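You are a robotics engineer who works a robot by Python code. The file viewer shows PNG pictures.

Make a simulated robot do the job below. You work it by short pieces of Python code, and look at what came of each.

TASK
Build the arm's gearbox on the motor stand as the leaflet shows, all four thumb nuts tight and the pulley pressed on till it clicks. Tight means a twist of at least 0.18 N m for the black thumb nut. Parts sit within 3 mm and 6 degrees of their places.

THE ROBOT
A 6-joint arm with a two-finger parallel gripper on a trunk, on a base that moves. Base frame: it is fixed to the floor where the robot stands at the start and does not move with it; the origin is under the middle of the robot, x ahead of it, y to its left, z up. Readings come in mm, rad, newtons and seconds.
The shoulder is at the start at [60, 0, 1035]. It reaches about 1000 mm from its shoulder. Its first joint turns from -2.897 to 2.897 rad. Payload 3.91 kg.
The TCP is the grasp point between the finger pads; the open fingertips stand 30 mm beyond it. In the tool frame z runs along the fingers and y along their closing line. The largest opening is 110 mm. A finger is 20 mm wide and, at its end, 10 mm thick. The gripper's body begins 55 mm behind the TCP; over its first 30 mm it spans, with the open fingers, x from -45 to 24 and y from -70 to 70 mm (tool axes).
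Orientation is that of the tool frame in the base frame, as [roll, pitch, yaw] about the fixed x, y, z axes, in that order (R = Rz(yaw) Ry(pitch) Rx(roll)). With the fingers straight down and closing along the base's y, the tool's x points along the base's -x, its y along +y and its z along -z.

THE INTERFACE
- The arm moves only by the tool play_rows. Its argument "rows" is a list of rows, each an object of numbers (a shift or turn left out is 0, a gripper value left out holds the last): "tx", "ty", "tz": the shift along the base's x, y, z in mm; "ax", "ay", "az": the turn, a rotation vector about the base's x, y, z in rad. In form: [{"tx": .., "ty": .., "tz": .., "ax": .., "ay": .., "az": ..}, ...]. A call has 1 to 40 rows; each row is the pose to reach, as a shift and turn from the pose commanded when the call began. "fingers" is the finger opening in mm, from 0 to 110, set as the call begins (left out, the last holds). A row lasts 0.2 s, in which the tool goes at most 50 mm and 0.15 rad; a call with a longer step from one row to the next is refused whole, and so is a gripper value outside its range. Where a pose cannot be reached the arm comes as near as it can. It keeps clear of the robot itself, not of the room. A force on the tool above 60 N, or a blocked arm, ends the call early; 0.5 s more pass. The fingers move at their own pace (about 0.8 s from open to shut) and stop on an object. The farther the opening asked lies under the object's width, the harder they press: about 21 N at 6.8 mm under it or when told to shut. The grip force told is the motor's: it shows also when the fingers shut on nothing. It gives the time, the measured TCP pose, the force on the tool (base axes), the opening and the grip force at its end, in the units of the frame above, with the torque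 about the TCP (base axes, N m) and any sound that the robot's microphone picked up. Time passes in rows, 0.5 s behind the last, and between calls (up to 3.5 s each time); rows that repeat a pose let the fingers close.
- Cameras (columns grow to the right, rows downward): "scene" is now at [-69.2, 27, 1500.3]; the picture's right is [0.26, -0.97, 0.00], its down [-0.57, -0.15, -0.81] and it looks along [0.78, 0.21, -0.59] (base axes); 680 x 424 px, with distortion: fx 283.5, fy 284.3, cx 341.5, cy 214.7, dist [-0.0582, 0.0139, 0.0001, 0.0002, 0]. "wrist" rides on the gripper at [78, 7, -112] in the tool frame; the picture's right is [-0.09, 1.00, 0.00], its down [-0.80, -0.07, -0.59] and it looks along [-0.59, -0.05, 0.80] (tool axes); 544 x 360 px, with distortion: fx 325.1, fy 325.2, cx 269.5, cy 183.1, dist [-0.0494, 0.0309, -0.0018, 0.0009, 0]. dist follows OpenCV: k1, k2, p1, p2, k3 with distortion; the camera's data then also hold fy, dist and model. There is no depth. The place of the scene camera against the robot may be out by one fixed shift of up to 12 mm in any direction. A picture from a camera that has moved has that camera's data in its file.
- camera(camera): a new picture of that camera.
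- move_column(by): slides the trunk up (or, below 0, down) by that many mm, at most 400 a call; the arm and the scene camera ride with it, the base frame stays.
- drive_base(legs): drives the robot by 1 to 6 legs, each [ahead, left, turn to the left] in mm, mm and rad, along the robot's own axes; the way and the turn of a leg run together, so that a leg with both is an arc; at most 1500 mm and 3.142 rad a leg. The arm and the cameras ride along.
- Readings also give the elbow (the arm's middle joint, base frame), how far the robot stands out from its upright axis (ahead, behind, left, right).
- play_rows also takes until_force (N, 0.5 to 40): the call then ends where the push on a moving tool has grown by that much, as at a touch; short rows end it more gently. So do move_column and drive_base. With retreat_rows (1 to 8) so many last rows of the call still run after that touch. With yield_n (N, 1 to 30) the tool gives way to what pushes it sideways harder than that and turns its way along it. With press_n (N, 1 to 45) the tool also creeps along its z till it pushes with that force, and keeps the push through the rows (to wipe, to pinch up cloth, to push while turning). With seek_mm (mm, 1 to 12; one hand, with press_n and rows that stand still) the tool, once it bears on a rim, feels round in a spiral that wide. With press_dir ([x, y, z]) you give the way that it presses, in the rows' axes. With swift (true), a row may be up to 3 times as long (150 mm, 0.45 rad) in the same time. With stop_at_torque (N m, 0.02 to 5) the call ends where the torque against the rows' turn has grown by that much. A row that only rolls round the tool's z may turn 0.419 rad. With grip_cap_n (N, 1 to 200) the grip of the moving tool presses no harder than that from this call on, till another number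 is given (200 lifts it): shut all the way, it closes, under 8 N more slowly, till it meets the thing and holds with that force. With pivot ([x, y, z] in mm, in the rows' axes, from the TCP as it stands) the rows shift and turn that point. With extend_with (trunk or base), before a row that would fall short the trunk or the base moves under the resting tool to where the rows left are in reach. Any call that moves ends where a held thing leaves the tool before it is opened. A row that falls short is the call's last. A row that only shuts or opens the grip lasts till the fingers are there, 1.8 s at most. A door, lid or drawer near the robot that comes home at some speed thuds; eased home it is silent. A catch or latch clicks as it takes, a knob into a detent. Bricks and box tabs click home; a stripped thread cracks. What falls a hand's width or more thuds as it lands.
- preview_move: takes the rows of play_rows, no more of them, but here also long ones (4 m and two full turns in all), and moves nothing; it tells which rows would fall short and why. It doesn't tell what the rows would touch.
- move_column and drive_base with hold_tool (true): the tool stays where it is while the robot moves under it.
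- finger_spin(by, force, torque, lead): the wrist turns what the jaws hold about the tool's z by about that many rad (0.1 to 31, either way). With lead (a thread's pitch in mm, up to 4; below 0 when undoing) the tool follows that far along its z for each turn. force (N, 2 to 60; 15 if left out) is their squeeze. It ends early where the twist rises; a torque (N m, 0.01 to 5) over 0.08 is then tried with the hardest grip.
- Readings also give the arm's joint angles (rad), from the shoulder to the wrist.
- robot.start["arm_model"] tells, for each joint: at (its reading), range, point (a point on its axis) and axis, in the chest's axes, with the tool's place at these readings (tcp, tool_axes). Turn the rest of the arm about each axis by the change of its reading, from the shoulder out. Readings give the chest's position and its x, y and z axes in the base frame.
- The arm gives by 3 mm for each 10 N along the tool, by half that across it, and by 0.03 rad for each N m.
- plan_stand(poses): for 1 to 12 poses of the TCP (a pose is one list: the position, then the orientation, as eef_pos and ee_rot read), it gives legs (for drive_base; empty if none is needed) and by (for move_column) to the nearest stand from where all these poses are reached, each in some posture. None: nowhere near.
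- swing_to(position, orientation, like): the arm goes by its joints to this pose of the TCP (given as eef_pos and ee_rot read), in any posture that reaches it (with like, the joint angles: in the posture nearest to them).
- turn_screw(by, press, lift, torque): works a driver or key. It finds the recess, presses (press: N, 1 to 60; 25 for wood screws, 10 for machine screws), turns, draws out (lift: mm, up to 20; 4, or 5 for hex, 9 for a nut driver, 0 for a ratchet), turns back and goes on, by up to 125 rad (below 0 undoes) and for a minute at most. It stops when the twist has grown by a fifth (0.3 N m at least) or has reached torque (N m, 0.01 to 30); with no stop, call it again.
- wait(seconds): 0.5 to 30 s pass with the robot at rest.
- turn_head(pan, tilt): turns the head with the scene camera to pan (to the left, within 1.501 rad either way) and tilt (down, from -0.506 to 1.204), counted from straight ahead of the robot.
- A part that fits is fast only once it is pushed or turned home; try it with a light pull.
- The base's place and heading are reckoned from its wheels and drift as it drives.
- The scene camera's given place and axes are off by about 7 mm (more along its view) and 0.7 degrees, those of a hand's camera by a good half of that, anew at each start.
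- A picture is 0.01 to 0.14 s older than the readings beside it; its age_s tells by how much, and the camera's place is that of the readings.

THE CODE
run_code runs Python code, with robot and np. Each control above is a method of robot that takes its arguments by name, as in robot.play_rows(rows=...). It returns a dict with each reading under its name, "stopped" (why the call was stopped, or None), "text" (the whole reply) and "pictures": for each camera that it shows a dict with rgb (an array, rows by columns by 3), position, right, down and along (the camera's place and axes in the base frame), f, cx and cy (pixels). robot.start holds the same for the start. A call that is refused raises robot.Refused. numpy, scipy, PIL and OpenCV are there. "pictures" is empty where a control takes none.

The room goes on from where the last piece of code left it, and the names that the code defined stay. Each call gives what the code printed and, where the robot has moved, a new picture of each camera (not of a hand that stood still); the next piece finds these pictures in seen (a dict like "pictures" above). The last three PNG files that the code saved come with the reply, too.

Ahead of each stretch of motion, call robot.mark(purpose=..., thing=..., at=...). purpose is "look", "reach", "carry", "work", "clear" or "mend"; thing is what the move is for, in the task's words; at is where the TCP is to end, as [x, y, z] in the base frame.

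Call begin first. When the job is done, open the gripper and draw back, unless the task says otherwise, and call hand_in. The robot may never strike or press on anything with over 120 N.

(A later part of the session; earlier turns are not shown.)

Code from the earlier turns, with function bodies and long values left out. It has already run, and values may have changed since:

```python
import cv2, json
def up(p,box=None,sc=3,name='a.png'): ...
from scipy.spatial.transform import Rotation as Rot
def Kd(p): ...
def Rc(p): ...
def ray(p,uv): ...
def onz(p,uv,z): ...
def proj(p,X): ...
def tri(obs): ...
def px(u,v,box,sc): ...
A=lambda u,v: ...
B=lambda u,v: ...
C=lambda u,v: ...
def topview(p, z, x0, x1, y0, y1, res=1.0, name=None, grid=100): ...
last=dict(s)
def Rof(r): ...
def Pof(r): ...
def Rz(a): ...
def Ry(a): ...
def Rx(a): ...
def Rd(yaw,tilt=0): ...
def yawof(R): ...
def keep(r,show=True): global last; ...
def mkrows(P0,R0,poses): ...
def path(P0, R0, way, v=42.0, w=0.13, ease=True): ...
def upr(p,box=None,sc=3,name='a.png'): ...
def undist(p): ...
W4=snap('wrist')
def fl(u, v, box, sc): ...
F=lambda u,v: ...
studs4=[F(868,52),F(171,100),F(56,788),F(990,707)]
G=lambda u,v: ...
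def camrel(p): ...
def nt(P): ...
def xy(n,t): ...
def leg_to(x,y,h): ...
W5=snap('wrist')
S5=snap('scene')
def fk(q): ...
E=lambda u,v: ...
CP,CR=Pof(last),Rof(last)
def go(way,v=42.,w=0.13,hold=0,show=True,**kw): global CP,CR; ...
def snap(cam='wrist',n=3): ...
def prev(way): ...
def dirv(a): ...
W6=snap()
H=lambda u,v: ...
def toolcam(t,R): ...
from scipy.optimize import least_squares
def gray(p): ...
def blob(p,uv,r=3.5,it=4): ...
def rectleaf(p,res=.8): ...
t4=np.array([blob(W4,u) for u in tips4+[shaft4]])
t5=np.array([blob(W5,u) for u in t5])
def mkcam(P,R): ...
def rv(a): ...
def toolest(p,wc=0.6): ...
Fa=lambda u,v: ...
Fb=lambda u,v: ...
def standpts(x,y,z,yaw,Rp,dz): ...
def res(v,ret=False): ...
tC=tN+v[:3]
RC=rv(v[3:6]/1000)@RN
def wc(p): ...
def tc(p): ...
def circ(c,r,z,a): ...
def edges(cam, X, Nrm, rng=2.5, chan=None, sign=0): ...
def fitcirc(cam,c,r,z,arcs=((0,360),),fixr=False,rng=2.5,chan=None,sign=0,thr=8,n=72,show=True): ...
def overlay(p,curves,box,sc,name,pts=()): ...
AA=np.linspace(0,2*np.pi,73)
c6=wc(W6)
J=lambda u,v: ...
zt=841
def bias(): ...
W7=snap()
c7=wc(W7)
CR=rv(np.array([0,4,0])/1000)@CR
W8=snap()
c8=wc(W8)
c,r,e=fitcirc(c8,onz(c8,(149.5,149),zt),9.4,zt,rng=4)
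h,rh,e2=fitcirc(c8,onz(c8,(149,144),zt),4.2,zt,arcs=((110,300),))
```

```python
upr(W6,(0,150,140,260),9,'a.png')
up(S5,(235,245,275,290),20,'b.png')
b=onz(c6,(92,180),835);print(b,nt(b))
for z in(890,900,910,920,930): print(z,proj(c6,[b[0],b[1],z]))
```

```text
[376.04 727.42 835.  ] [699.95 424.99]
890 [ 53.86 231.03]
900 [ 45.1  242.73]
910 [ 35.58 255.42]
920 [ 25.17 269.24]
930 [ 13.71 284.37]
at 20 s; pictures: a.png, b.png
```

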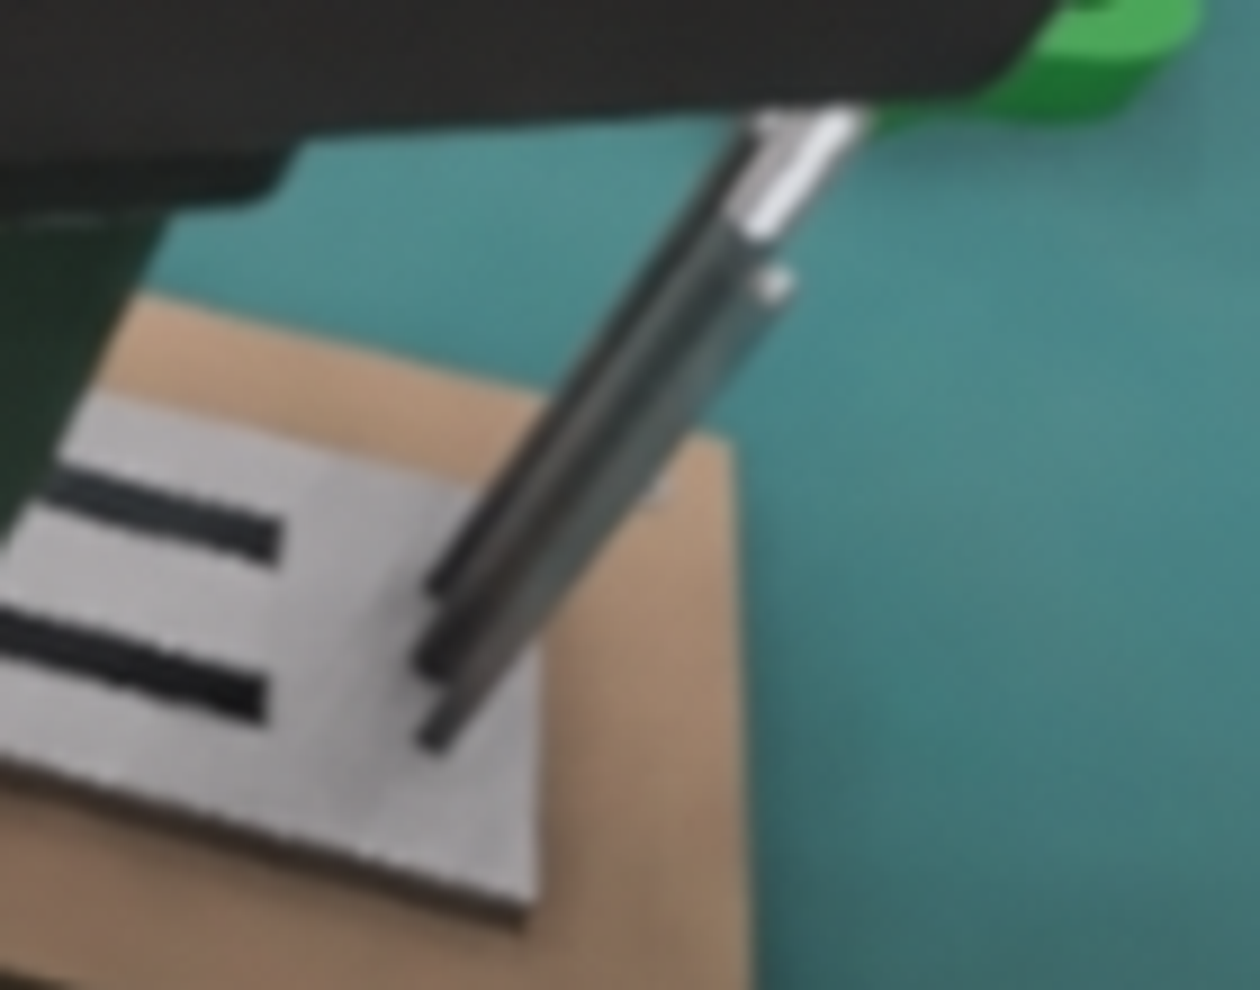

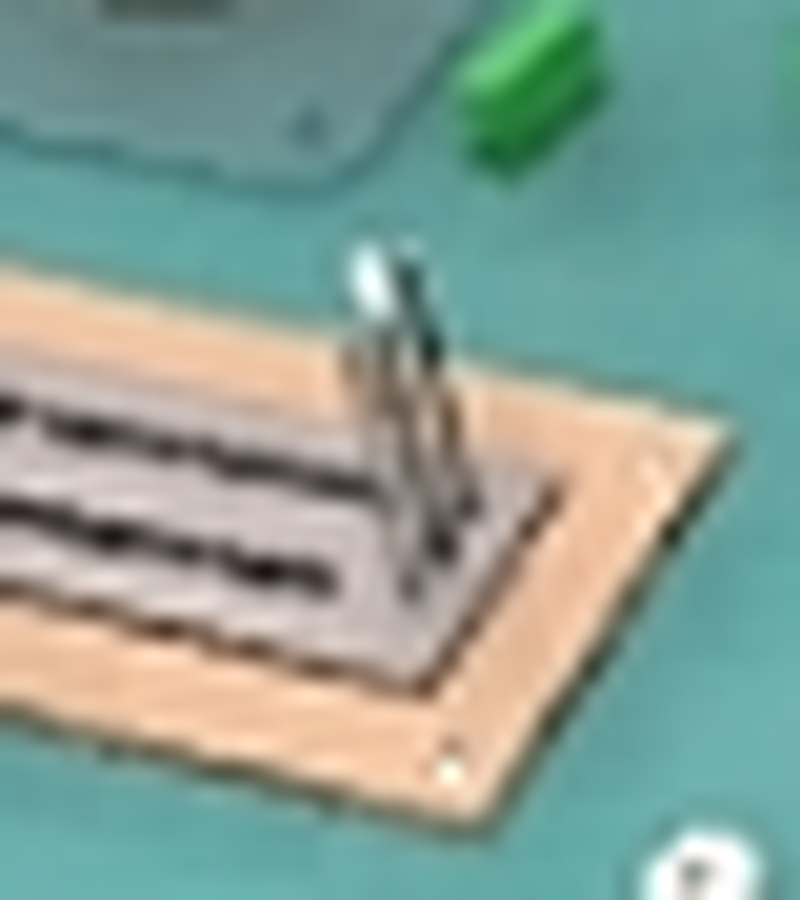

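```python
robot.mark(purpose='mend',thing='eccentric cam',at=[314.3,706.1,884])
go([([277,740.5,887],Rd(0.8)),([313.8,704.3,884],Rd(0.58))],v=22)
W9=snap();c9=wc(W9)
def camfit(cam,c,ang,z,r=9.41,rng=4):
    c,r,e=fitcirc(cam,c,r,z,rng=rng)
    d=np.degrees(ang)
    h,rh,e2=fitcirc(cam,c-2.95*dirv(ang)[:2],4.2,z,arcs=((d+62,d+298),))
    a=np.arctan2(*(c-h)[::-1])
    u=dirv(a);w=dirv(a+np.pi/2);X=np.r_[h,z]+2.9*u+np.linspace(-2,2,15)[:,None]*w
    e,nn,m=edges(cam,X,np.tile(u,(15,1)),2.);Q=onz(cam,e,z)-np.r_[h,z];k=np.polyfit(Q@w,Q@u,1)
    print('ecc %.2f dir %.3f flat dir %.3f at %.2f'%(np.linalg.norm(c-h),a,a-np.arctan(k[0]),k[1]))
    return c,h,a
try: c,h,a=camfit(c9,[314.3,706.1],.576,841)
except Exception as ex_: print('not there')
```

```text
pos [314.9 705.8 881.6] yaw 0.576 z [   -3.    -0. -1000.] F [0.2, 0.3, 1.1] T [0.01, 0.02, 0.01] w 39.8 g 0.0 stop None
   > joints allow a turn about the tool's z of: [1.92, -4.014]
   meas-cmd [ 1.1  1.5 -2.4] [-0.  3. -4.]
circ c [313.75 705.44] r 9.28 z 841.0 n 72/72 rms 0.07
circ c [311.25 703.89] r 4.10 z 841.0 n 48/48 rms 0.02
ecc 2.93 dir 0.555 flat dir 0.552 at 2.58
at 22 s; pictures: scene, wrist
```

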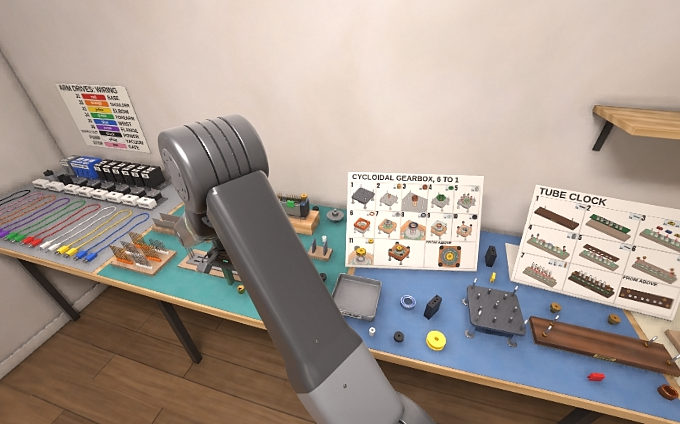

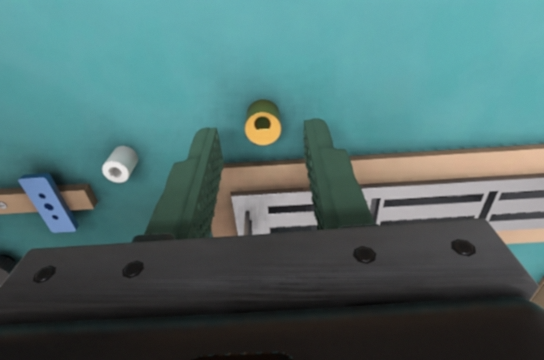

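```python
def tcd(p):
    # camera in a frame with the TCP at the origin, x ahead (-tool x), y left, z up
    M=np.diag([-1.,1,-1]);c=mkcam(M@tC,M@RC);c['rgb']=p['rgb'];return c
def zfromr(cam,c,z,r,rtrue):
    o=cam['position'];k=rtrue/r;return o[:2]+(c-o[:2])*k,o[2]+(z-o[2])*k
k9=tcd(W9);c,r,e=fitcirc(k9,[-1,0],9.4,-42);print(zfromr(k9,c,-42,r,9.41))
cc,zz=zfromr(k9,c,-42,r,9.41)
d=Rz(0.58)@np.r_[cc,0]
robot.mark(purpose='reach',thing='eccentric cam',at=[314.3,706.1,857])
go([(CP+d*.7+[0,0,zz+16],Rd(0.56))],v=15)
W10=snap();k=tcd(W10)
c,h,a=camfit(k,[0,0],0,-16)
if np.linalg.norm(c)<3:
    go([(CP,CR)],fingers=0)
    W11=snap();k=tcd(W11)
    upr(W11,(205,95,325,215),9,'a.png')
```

```text
circ c [-0.6   0.46] r 9.36 z -42.0 n 72/72 rms 0.08
(array([-0.15,  0.4 ]), np.float64(-42.888094137025504))
pos [312.6 706.1 857. ] yaw 0.563 z [   -3.    -3. -1000.] F [-0.4, 0.1, -0.3] T [0.01, -0.02, 0.0] w 39.8 g 0.0 stop None
   > joints allow a turn about the tool's z of: [1.92, -4.014]
   meas-cmd [-0.96  1.62 -0.11] [-3.  3.  3.]
circ c [-0.5  -0.75] r 9.34 z -16.0 n 72/72 rms 0.07
circ c [-3.45 -0.76] r 4.17 z -16.0 n 48/48 rms 0.03
ecc 2.95 dir 0.002 flat dir 0.014 at 2.70
pos [313.5 706.1 856.2] yaw 0.564 z [    4.     3. -1000.] F [0.9, 0.6, 1.4] T [0.03, -0.02, -0.02] w 18.0 g 21.4 stop None
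   > mean force: [-0.01, 0.2, 0.23]
   > joints allow a turn about the tool's z of: [1.92, -4.014]
   meas-cmd [-0.06  1.62 -0.91] [ 3. -4.  4.]
at 24 s; pictures: scene, wrist, a.png
```

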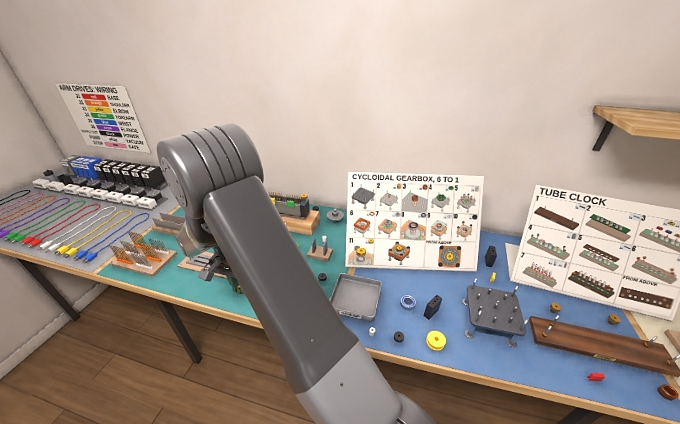

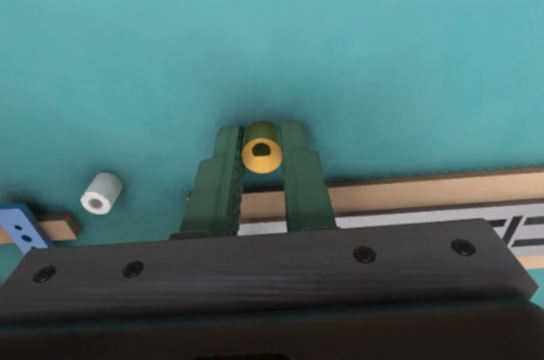

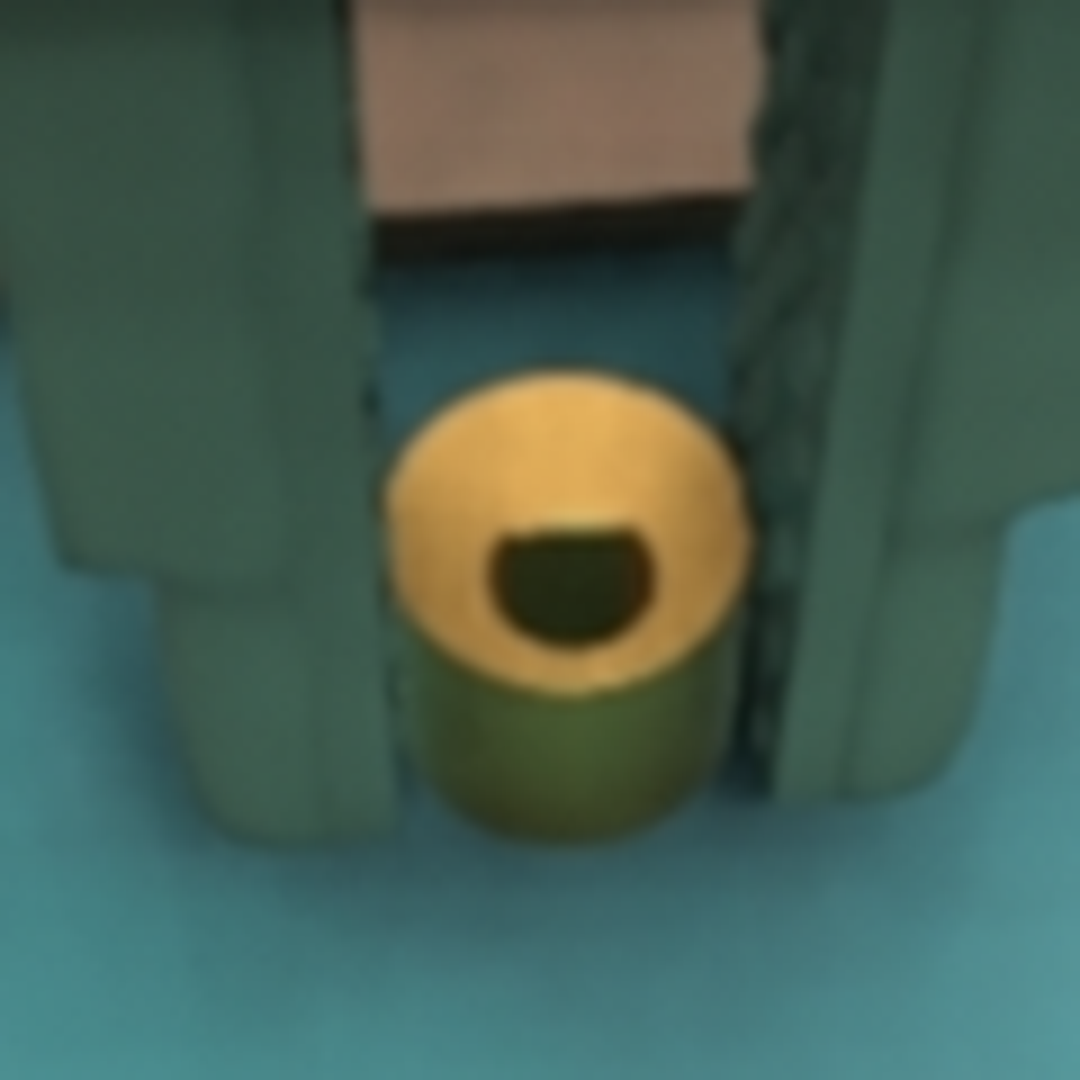

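```python
RP,DZS=45.8,10.3
def fitstand(cam,obs,x0,free=(0,1,2,3)):
    ks=list(obs);U=np.array([obs[k] for k in ks]);x0=np.array(x0,float)
    def full(y): x=x0.copy();x[list(free)]=y;return x
    so=least_squares(lambda y:(proj(cam,standpts(*full(y),RP,DZS)[ks])-U).ravel(),x0[list(free)],loss='soft_l1',f_scale=.3)
    x=full(so.x);print('stand',x[:3],'yaw %.4f'%x[3],'res',np.round(so.fun,1));return x
c5=wc(W5);c4=wc(W4)
ST4=fitstand(c4,dict(enumerate(t4)),[746,157,898,-1.02])
ST=fitstand(c5,dict(enumerate(t5)),[746,157,898,-1.02])
def toS(P,S): return (np.asarray(P)-[S[0],S[1],0])@Rz(S[3])
for z in (918,920,922): print(z,toS(onz(c4,np.array(studs4),z),ST4)[:,:2].ravel())
for z in (880,882,884): print(z,toS(onz(c4,np.array([F(859,208),F(238,253),F(160,890),F(958,818),F(551,508)]),z),ST4)[:,:2].ravel())
k=tcd(W11);c,h,a=camfit(k,[0,0],0,-17,rng=2.5)
Pt=np.array([ST[0],ST[1],975.])+3.3*dirv(ST[3])
prev([(Pt,Rd(ST[3]))])
```

```text
stand [746.25 156.95 898.27] yaw -1.0184 res [-0.1  0.  -0.  -0.3  0.1  0.1 -0.   0.  -0.1  0.1  0.1 -0.1 -0.1  0.2  0.1  0. ]
stand [750.08 160.13 899.03] yaw -1.0133 res [-0.1  0.1 -0.  -0.2  0.1 -0.1  0.   0.1 -0.   0.1 -0.  -0.1  0.   0.   0.   0.1]
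918 [ 51.98  53.44 -52.65  53.34 -52.6  -50.89  52.27 -50.62]
920 [ 51.61  51.49 -51.84  51.39 -51.78 -51.66  51.9  -51.39]
922 [ 51.25  49.54 -51.02  49.44 -50.96 -52.43  51.53 -52.17]
880 [ 52.54  53.85 -52.36  53.77 -52.31 -51.08  52.42 -50.77  -0.63   0.71]
882 [ 52.23  52.24 -51.69  52.16 -51.64 -51.71  52.11 -51.41  -0.45  -0.4 ]
884 [ 51.93  50.63 -51.02  50.55 -50.97 -52.35  51.81 -52.05  -0.26  -1.52]
circ c [0.41 0.28] r 9.34 z -17.0 n 72/72 rms 0.12
circ c [-2.5   0.32] r 4.20 z -17.0 n 48/48 rms 0.02
ecc 2.91 dir -0.015 flat dir -0.031 at 2.64
every row is in reach
at 24 s; pictures: scene, wrist
```

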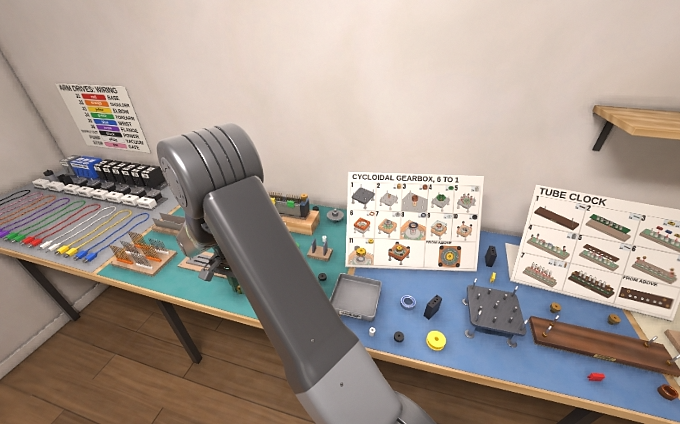

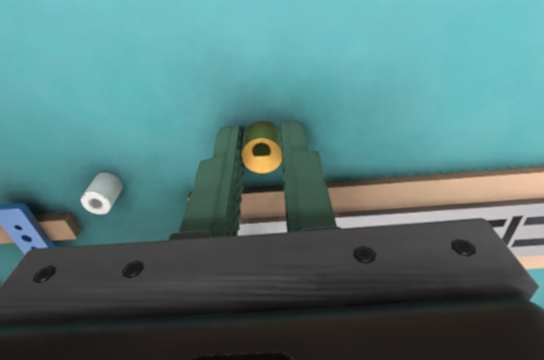

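```python
robot.mark(purpose='carry',thing='eccentric cam',at=[Pt[0],Pt[1],917])
go([(CP+[0,-2,45],Rd(0.53)),([350,650,965],Rd(0.35)),([560,420,990],Rd(-0.35)),(Pt-[0,1.2,0],Rd(ST[3]))])
W12=snap();S12=snap('scene');c12=wc(W12)
HS=22.0
def standall(x,y,z,yaw):
    P=standpts(x,y,z,yaw,RP,DZS)
    st=np.array([[51.8,51.8],[-51.8,51.8],[-51.8,-51.8],[51.8,-51.8]])@Rz(yaw)[:2,:2].T+[x,y]
    return np.r_[P,np.c_[st,np.full(4,z+HS)]]
overlay(W12,[],(120,0,420,240),5,'a.png',pts=proj(c12,standall(*ST)))
```

```text
pos [752.1 160.1 976.6] yaw -1.011 z [    1.    -4. -1000.] F [-0.3, -0.1, 0.1] T [0.03, 0.01, -0.02] w 18.0 g 20.3 stop None
   > joints allow a turn about the tool's z of: [1.745, -4.189]
   meas-cmd [0.27 3.97 1.6 ] [-4. -1.  3.]
at 29 s; pictures: scene, wrist, a.png
```

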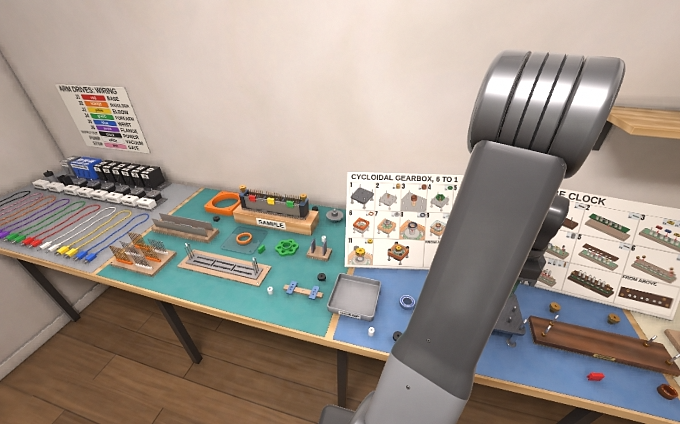

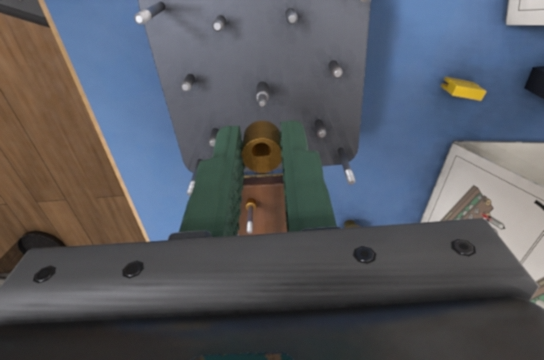

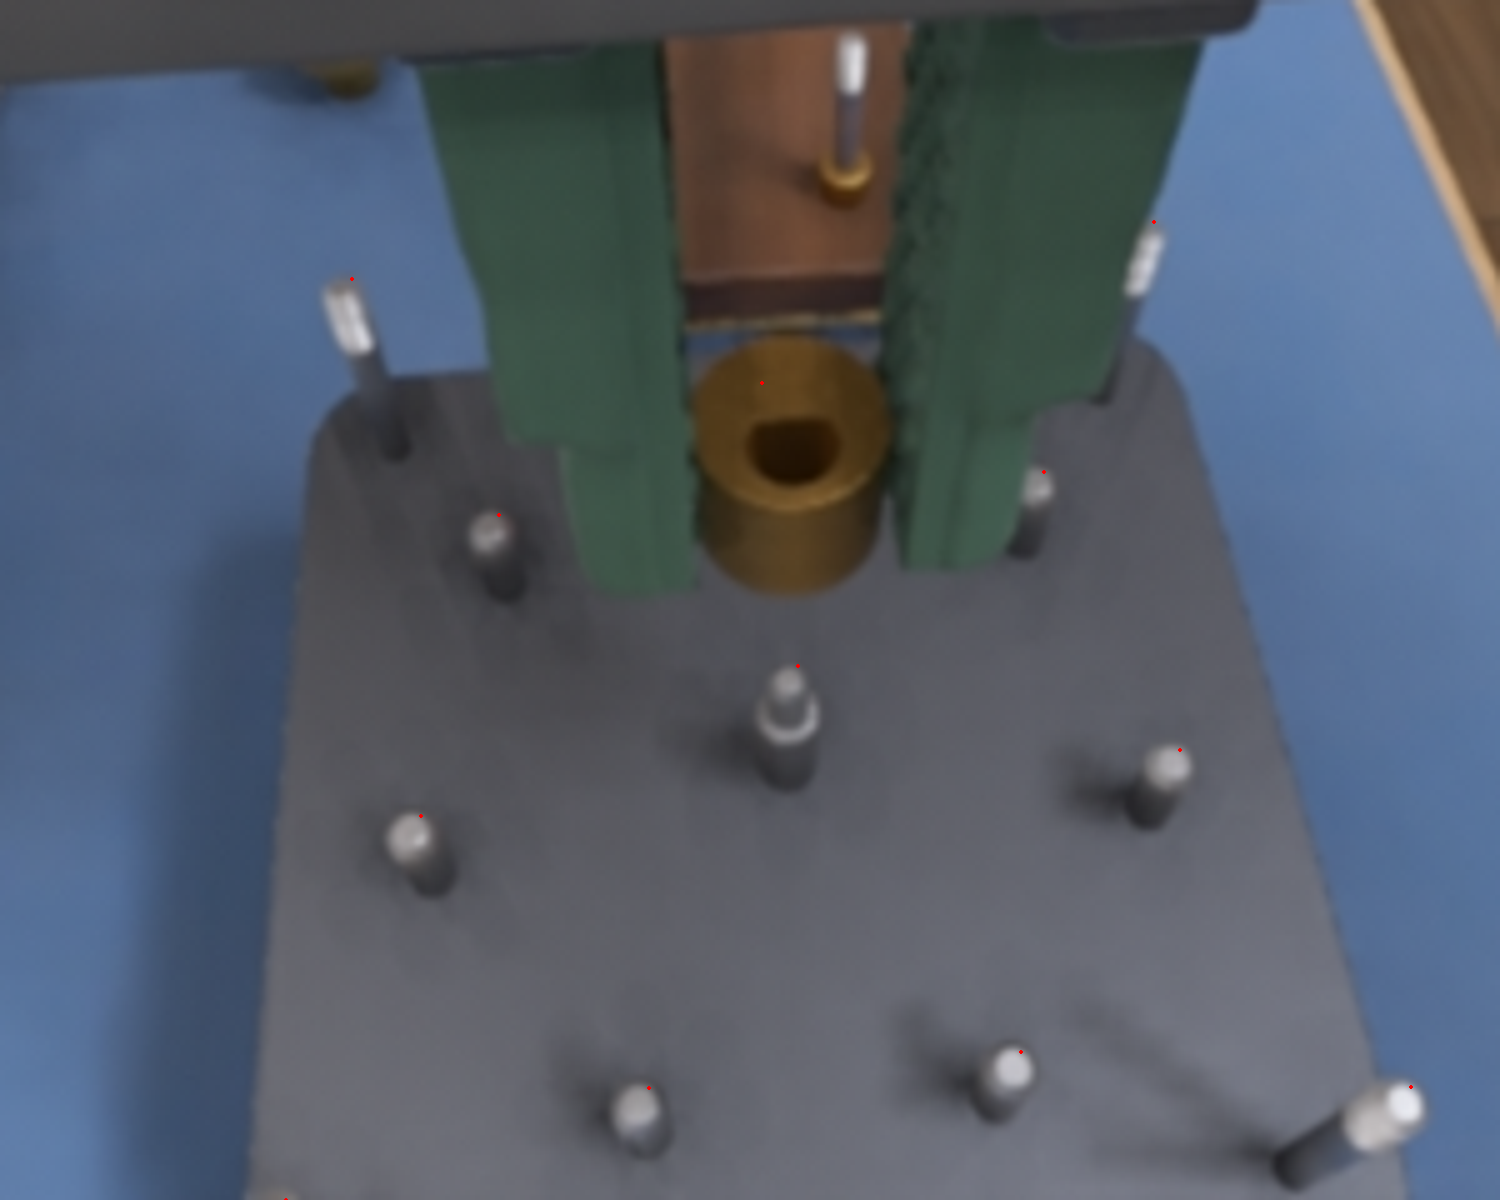

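```python
o12={1:F(490,533),2:F(411,836),3:F(638,1107),4:F(1013,1068),5:F(1168,765),7:F(788,682)}
for kk in o12: print(kk,blob(W12,o12[kk],5)-o12[kk])
k12=tcd(W12)
S_=fitstand(k12,o12,[0,0,-77,0])
S_w=fitstand(c12,o12,ST)
c,h,a=camfit(k12,[0,0],0,-18,rng=2.)
c,h,a=camfit(tcd(W11),[0,0],0,-18,rng=2.)
print(proj(k12,standall(*S_))[[8,10]],F(342,297),F(1404,1104))
overlay(W12,[proj(k12,circ(S_,3.95,S_[2]+1.5,AA)),proj(k12,circ(S_,3.95,S_[2]-16,AA)),proj(k12,circ(S_,1.9,S_[2]+10.3,AA))],(245,75,280,115),28,'a.png')
upr(W12,(170,0,360,100),8,'b.png')
```

```text
1 [ 0.27 -0.71]
2 [-0.3  -0.16]
3 [-0.02 -0.67]
4 [-0.03  0.04]
5 [-1.05  0.1 ]
7 [-0.2  -0.33]
stand [ -3.94   0.1  -78.73] yaw 0.0041 res [ 0.3  0.3 -0.2  0.1 -0.4 -0.   0.4 -0.1 -0.1  0.1  0.1 -0.4]
stand [750.42 162.   897.41] yaw -1.0078 res [ 0.3  0.2 -0.1  0.1 -0.3  0.   0.3 -0.1 -0.1  0.1  0.1 -0.3]
circ c [0.73 0.24] r 9.36 z -18.0 n 64/72 rms 0.31
circ c [-1.99  0.19] r 4.18 z -18.0 n 48/48 rms 0.05
ecc 2.73 dir 0.017 flat dir 0.034 at 2.77
circ c [1.03 0.2 ] r 9.41 z -18.0 n 72/72 rms 0.12
circ c [-1.91  0.24] r 4.23 z -18.0 n 48/48 rms 0.03
ecc 2.93 dir -0.015 flat dir -0.031 at 2.66
[[351.38 179.94]
 [139.9   18.3 ]] (351.0, 180.0) (138.60000000000002, 18.599999999999994)
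at 29 s; pictures: a.png, b.png
```

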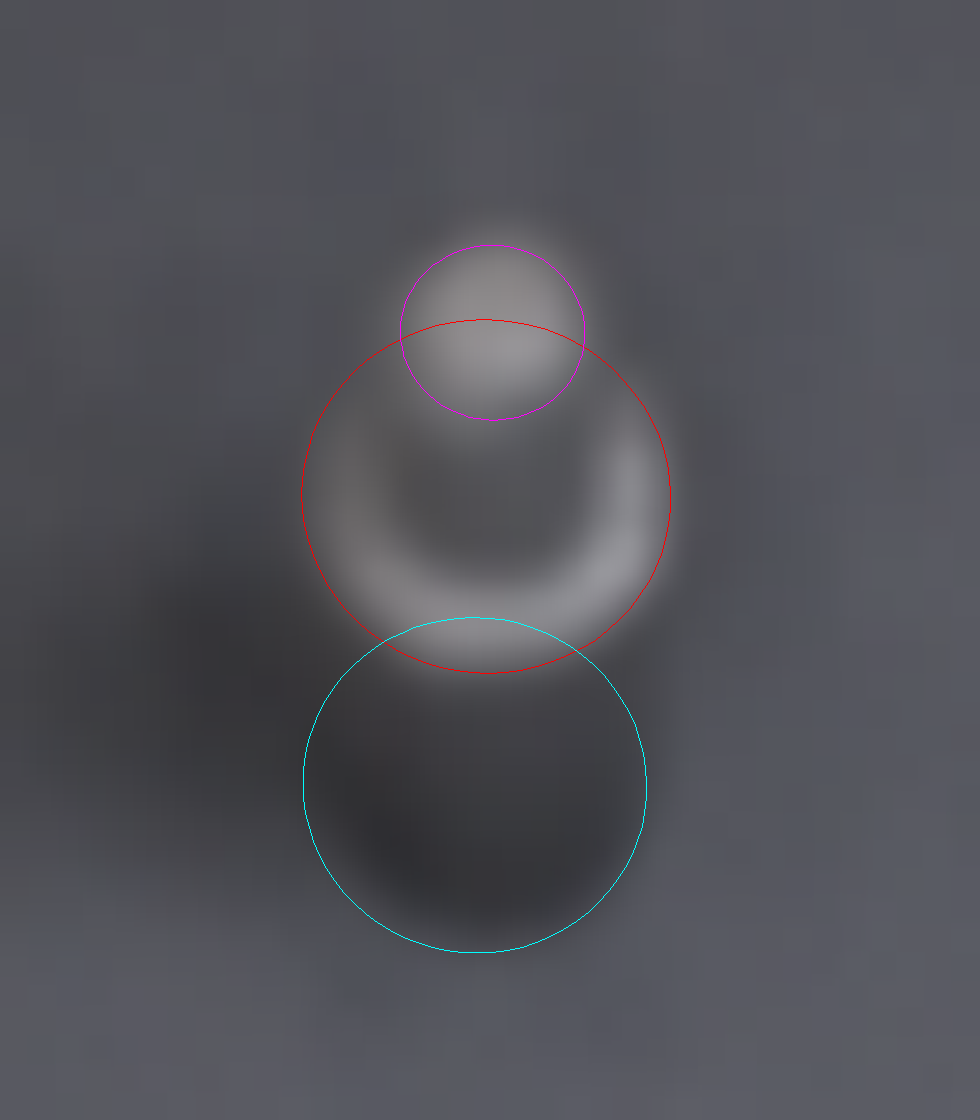

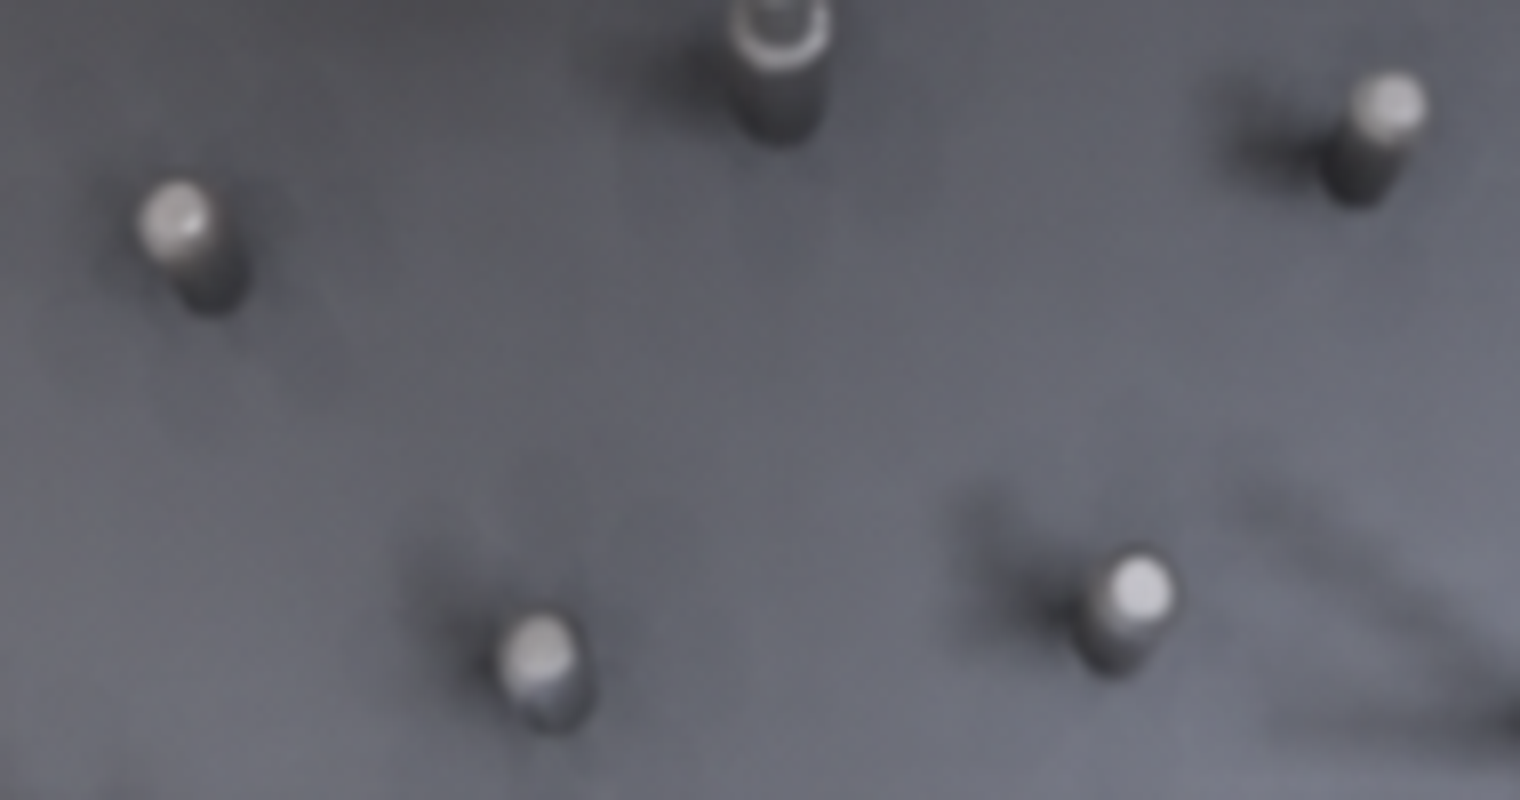

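```python
def rel(dx,dy,dz,dyaw=0.):
    y=yawof(CR);return CP+Rz(y)@np.array([dx,dy,dz],float),Rz(dyaw)@CR
go([rel(-1.6,-0.1,-29,0.008)],v=15)
W13=snap();k=tcd(W13)
pred=S_+[1.6,.1,29,-.008]
overlay(W13,[],(100,10,440,230),4.5,'a.png',pts=proj(k,standall(*pred)))
```

```text
pos [750.6 161.2 944.7] yaw -1.005 z [    1.    -2. -1000.] F [0.4, -1.2, 0.1] T [0.0, 0.0, -0.01] w 18.0 g 21.6 stop None
   > joints allow a turn about the tool's z of: [1.745, -4.189]
   meas-cmd [-0.3   3.76 -1.3 ] [-2. -1.  1.]
at 30 s; pictures: scene, wrist, a.png
```

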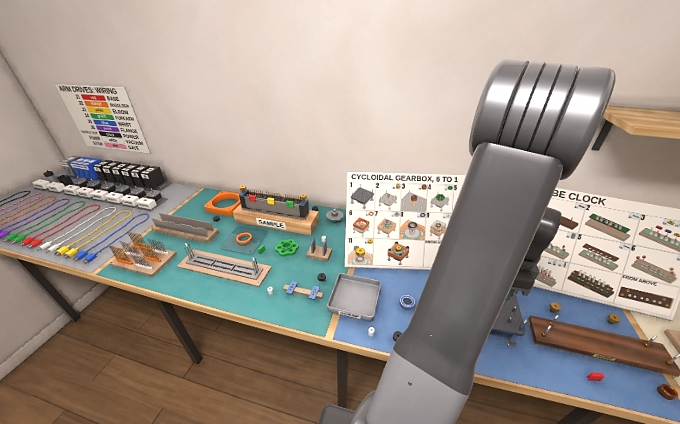

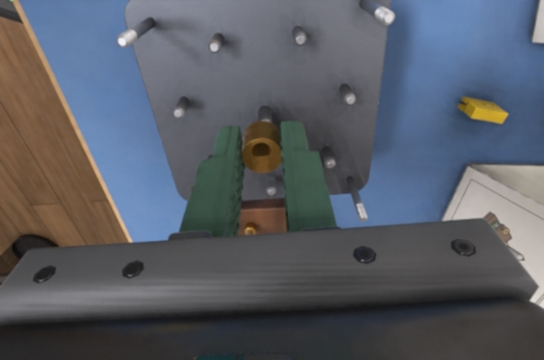

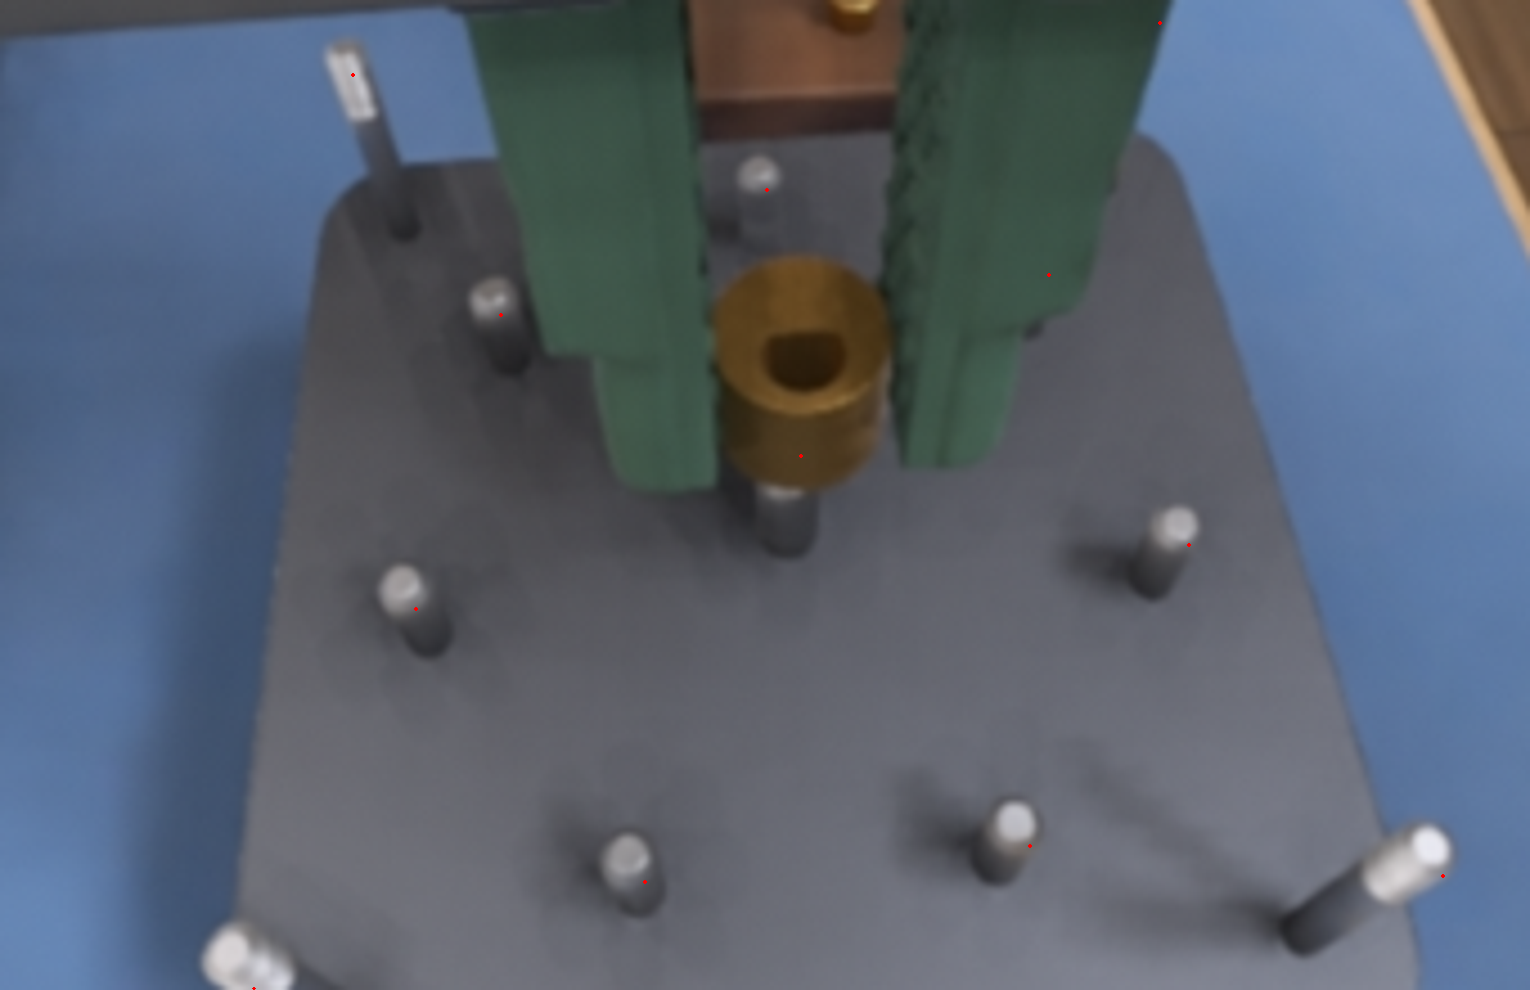

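```python
Q=lambda u,v:fl(u,v,(100,10,440,230),4.5)
o13={0:Q(759,173),1:Q(491,297),2:Q(402,585),3:Q(627,855),4:Q(1015,820),5:Q(1179,524),8:Q(345,54),9:Q(227,948),10:Q(1431,847)}
RP=46.;DZS=10.3
SM=np.r_[standpts(0,0,0,0,RP,DZS),[[52,52,22],[-52,52,22],[-52,-52,22],[52,-52,22]]]
def standall(x,y,z,yaw,rx=0,ry=0): return SM@(rv([rx,ry,0])@Rz(yaw)).T+[x,y,z]
def fitstand(cam,obs,x0,tilt=False,show=True):
    ks=list(obs);U=np.array([obs[k] for k in ks]);x0=np.array(x0[:4],float)
    if tilt: x0=np.r_[x0,0,0]
    so=least_squares(lambda y:(proj(cam,standall(*y)[ks])-U).ravel(),x0,loss='soft_l1',f_scale=.3)
    x=so.x
    if show: print('stand',x[:3],'mrad',np.round(x[3:]*1000,1),'res',np.round(so.fun,1))
    return x
o12.update({8:F(342,297),10:F(1404,1104)})
o4=dict(enumerate(t4));o4.update({8+i:u for i,u in enumerate(studs4)})
for W,o,x0 in[(W4,o4,[45,20,-87,-1.57]),(W12,o12,S_),(W13,o13,pred)]:
    fitstand(tcd(W),o,x0);x=fitstand(tcd(W),o,x0,True)
    P,R=toolest(W);print('  tool',P,W['P'],'tilt',np.round(Rot.from_matrix(Rz(-yawof(R))@R@np.diag([-1,1,-1])).as_rotvec()*1000))
    fitstand(wc(W),o,ST)
print(W12['q'],W13['q'],W12['CP'],W13['CP'])
```

```text
stand [ 41.97  29.87 -88.15] mrad [-1570.3] res [ 0.   0.1  0.1 -0.3  0.2  0.1 -0.1 -0.  -0.2  0.  -0.  -0.1 -0.   0.2  0.1 -0.1 -0.   0.4 -0.1  0.5 -0.2 -0.2  0.2 -0.5]
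stand [ 41.85  29.85 -88.03] mrad [-1569.8     0.3     5.3] res [-0.   0.   0.1 -0.4  0.1 -0.2 -0.  -0.1 -0.1  0.   0.  -0.1 -0.1  0.3  0.1 -0.   0.   0.3 -0.1  0.3  0.   0.1  0.  -0.2]
  tool [726.64 109.86 985.2 ] [727.2 110.5 985.2] tilt [ 0. -2. -0.]
stand [746.75 157.39 897.17] mrad [-1017.2] res [ 0.   0.1  0.1 -0.3  0.1 -0.  -0.1 -0.  -0.2  0.  -0.  -0.1 -0.   0.3  0.1 -0.  -0.   0.4 -0.1  0.4 -0.1 -0.1  0.1 -0.4]
stand [ -3.68  -0.03 -79.25] mrad [4.9] res [ 0.2  0.4 -0.3  0.1 -0.6 -0.   0.1 -0.1 -0.4  0.3 -0.1 -0.3  0.3 -0.   1.  -0.2]
stand [ -3.95   0.01 -78.78] mrad [ 2.2  0.9 16.9] res [ 0.2  0.2  0.1  0.2 -0.2 -0.1 -0.  -0.3 -0.7 -0.  -0.  -0.1  0.  -0.   0.4  0.2]
  tool [752.35 158.9  976.13] [752.1 160.1 976.6] tilt [-1. -4.  0.]
stand [750.44 161.73 896.94] mrad [-1007.6] res [ 0.2  0.3 -0.2  0.1 -0.5 -0.1  0.1 -0.1 -0.4  0.2 -0.1 -0.2  0.2 -0.   0.8 -0.1]
stand [  0.17   1.32 -48.69] mrad [-8.8] res [ 0.2  0.8 -0.1  1.  -0.2  0.4 -0.3 -0.   0.  -0.4  0.2  0.1  0.2  0.4 -1.8 -1.6  1.  -0.6]
stand [ -0.16   1.39 -48.21] mrad [-11.4  -3.1  19.9] res [ 0.1 -0.  -0.2  0.5  0.2  0.4  0.2 -0.  -0.1 -0.5 -0.1 -0.  -0.2 -0.2 -0.1 -0.3  0.2  0.4]
  tool [750.58 160.39 945.54] [750.6 161.2 944.7] tilt [-1. -2.  0.]
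stand [751.81 160.87 896.89] mrad [-1013.4] res [ 0.2  0.7 -0.1  1.  -0.2  0.4 -0.3 -0.   0.  -0.4  0.2  0.1  0.1  0.4 -1.6 -1.4  0.9 -0.4]
[ 0.38  0.59  0.    1.56 -0.01  0.99  1.2 ] [ 0.37  0.64  0.    1.59 -0.    0.92  1.19] [751.83 156.13 975.  ] [750.9  157.44 946.  ]
at 30 s; pictures: none, as the robot has not moved
```

```python
def outline(hw,rc,z,n=14,m=5):
    P=[];N=[]
    for kq in range(4):
        R=Rz(kq*np.pi/2)
        for t in np.linspace(-(hw-rc),hw-rc,n): P.append(R@[hw,t,z]);N.append(R@[1,0,0])
        for a in np.linspace(0,np.pi/2,m+2)[1:-1]: P.append(R@[hw-rc+rc*np.cos(a),hw-rc+rc*np.sin(a),z]);N.append(R@[np.cos(a),np.sin(a),0])
    return np.array(P),np.array(N)
def scam(cam,x):
    # the camera in the frame of the thing whose pose is x
    x=np.r_[x,np.zeros(6-len(x))];R=rv([x[4],x[5],0])@Rz(x[3]);c=mkcam(R.T@(cam['position']-x[:3]),R.T@Rc(cam));c['rgb']=cam.get('rgb');return c
def handmask(p):
    # True where the hand is in the way
    w=p['width']/2;m=np.zeros((360,544),np.uint8);k=tcd(p)
    for sg in(1,-1):
        for (y1,z0,z1) in[(11,-30.5,-10),(17,-12,20),(26,20,56)]:
            X=np.array([[x,sg*(w+y),z] for x in(-11.5,11.5) for y in(-.5,y1) for z in(z0,z1)])
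            cv2.fillConvexPoly(m,cv2.convexHull(proj(k,X).round().astype(np.int32)),1)
    cv2.fillPoly(m,[np.array([[0,248],[110,232],[544,205],[544,360],[0,360]])],1)
    return cv2.dilate(m,np.ones((5,5)))>0
def vis(p,uv,mask=None):
    m=handmask(p) if mask is None else mask;u=np.round(uv).astype(int)
    ins=(u[:,0]>3)&(u[:,0]<540)&(u[:,1]>3)&(u[:,1]<356)
    return ins&~m[np.clip(u[:,1],0,359),np.clip(u[:,0],0,543)]
o5=dict(enumerate(t5))
VW=[(W4,o4,[42,30,-88,-1.57]),(W5,o5,[40,31,-88,-1.57]),(W12,o12,S_),(W13,o13,pred)]
XS=[fitstand(tcd(W),o,x0,True,False) for W,o,x0 in VW]
OP,ON=outline(64.5,13,-16.3)
for i,nm in[(0,'a.png'),(3,'b.png')]:
    c=scam(tcd(VW[i][0]),XS[i]);overlay(VW[i][0],[proj(c,np.r_[OP,OP[:1]])],(100,0,440,230),4.5,nm,pts=proj(c,SM))
```

```text
at 30 s; pictures: a.png, b.png
```

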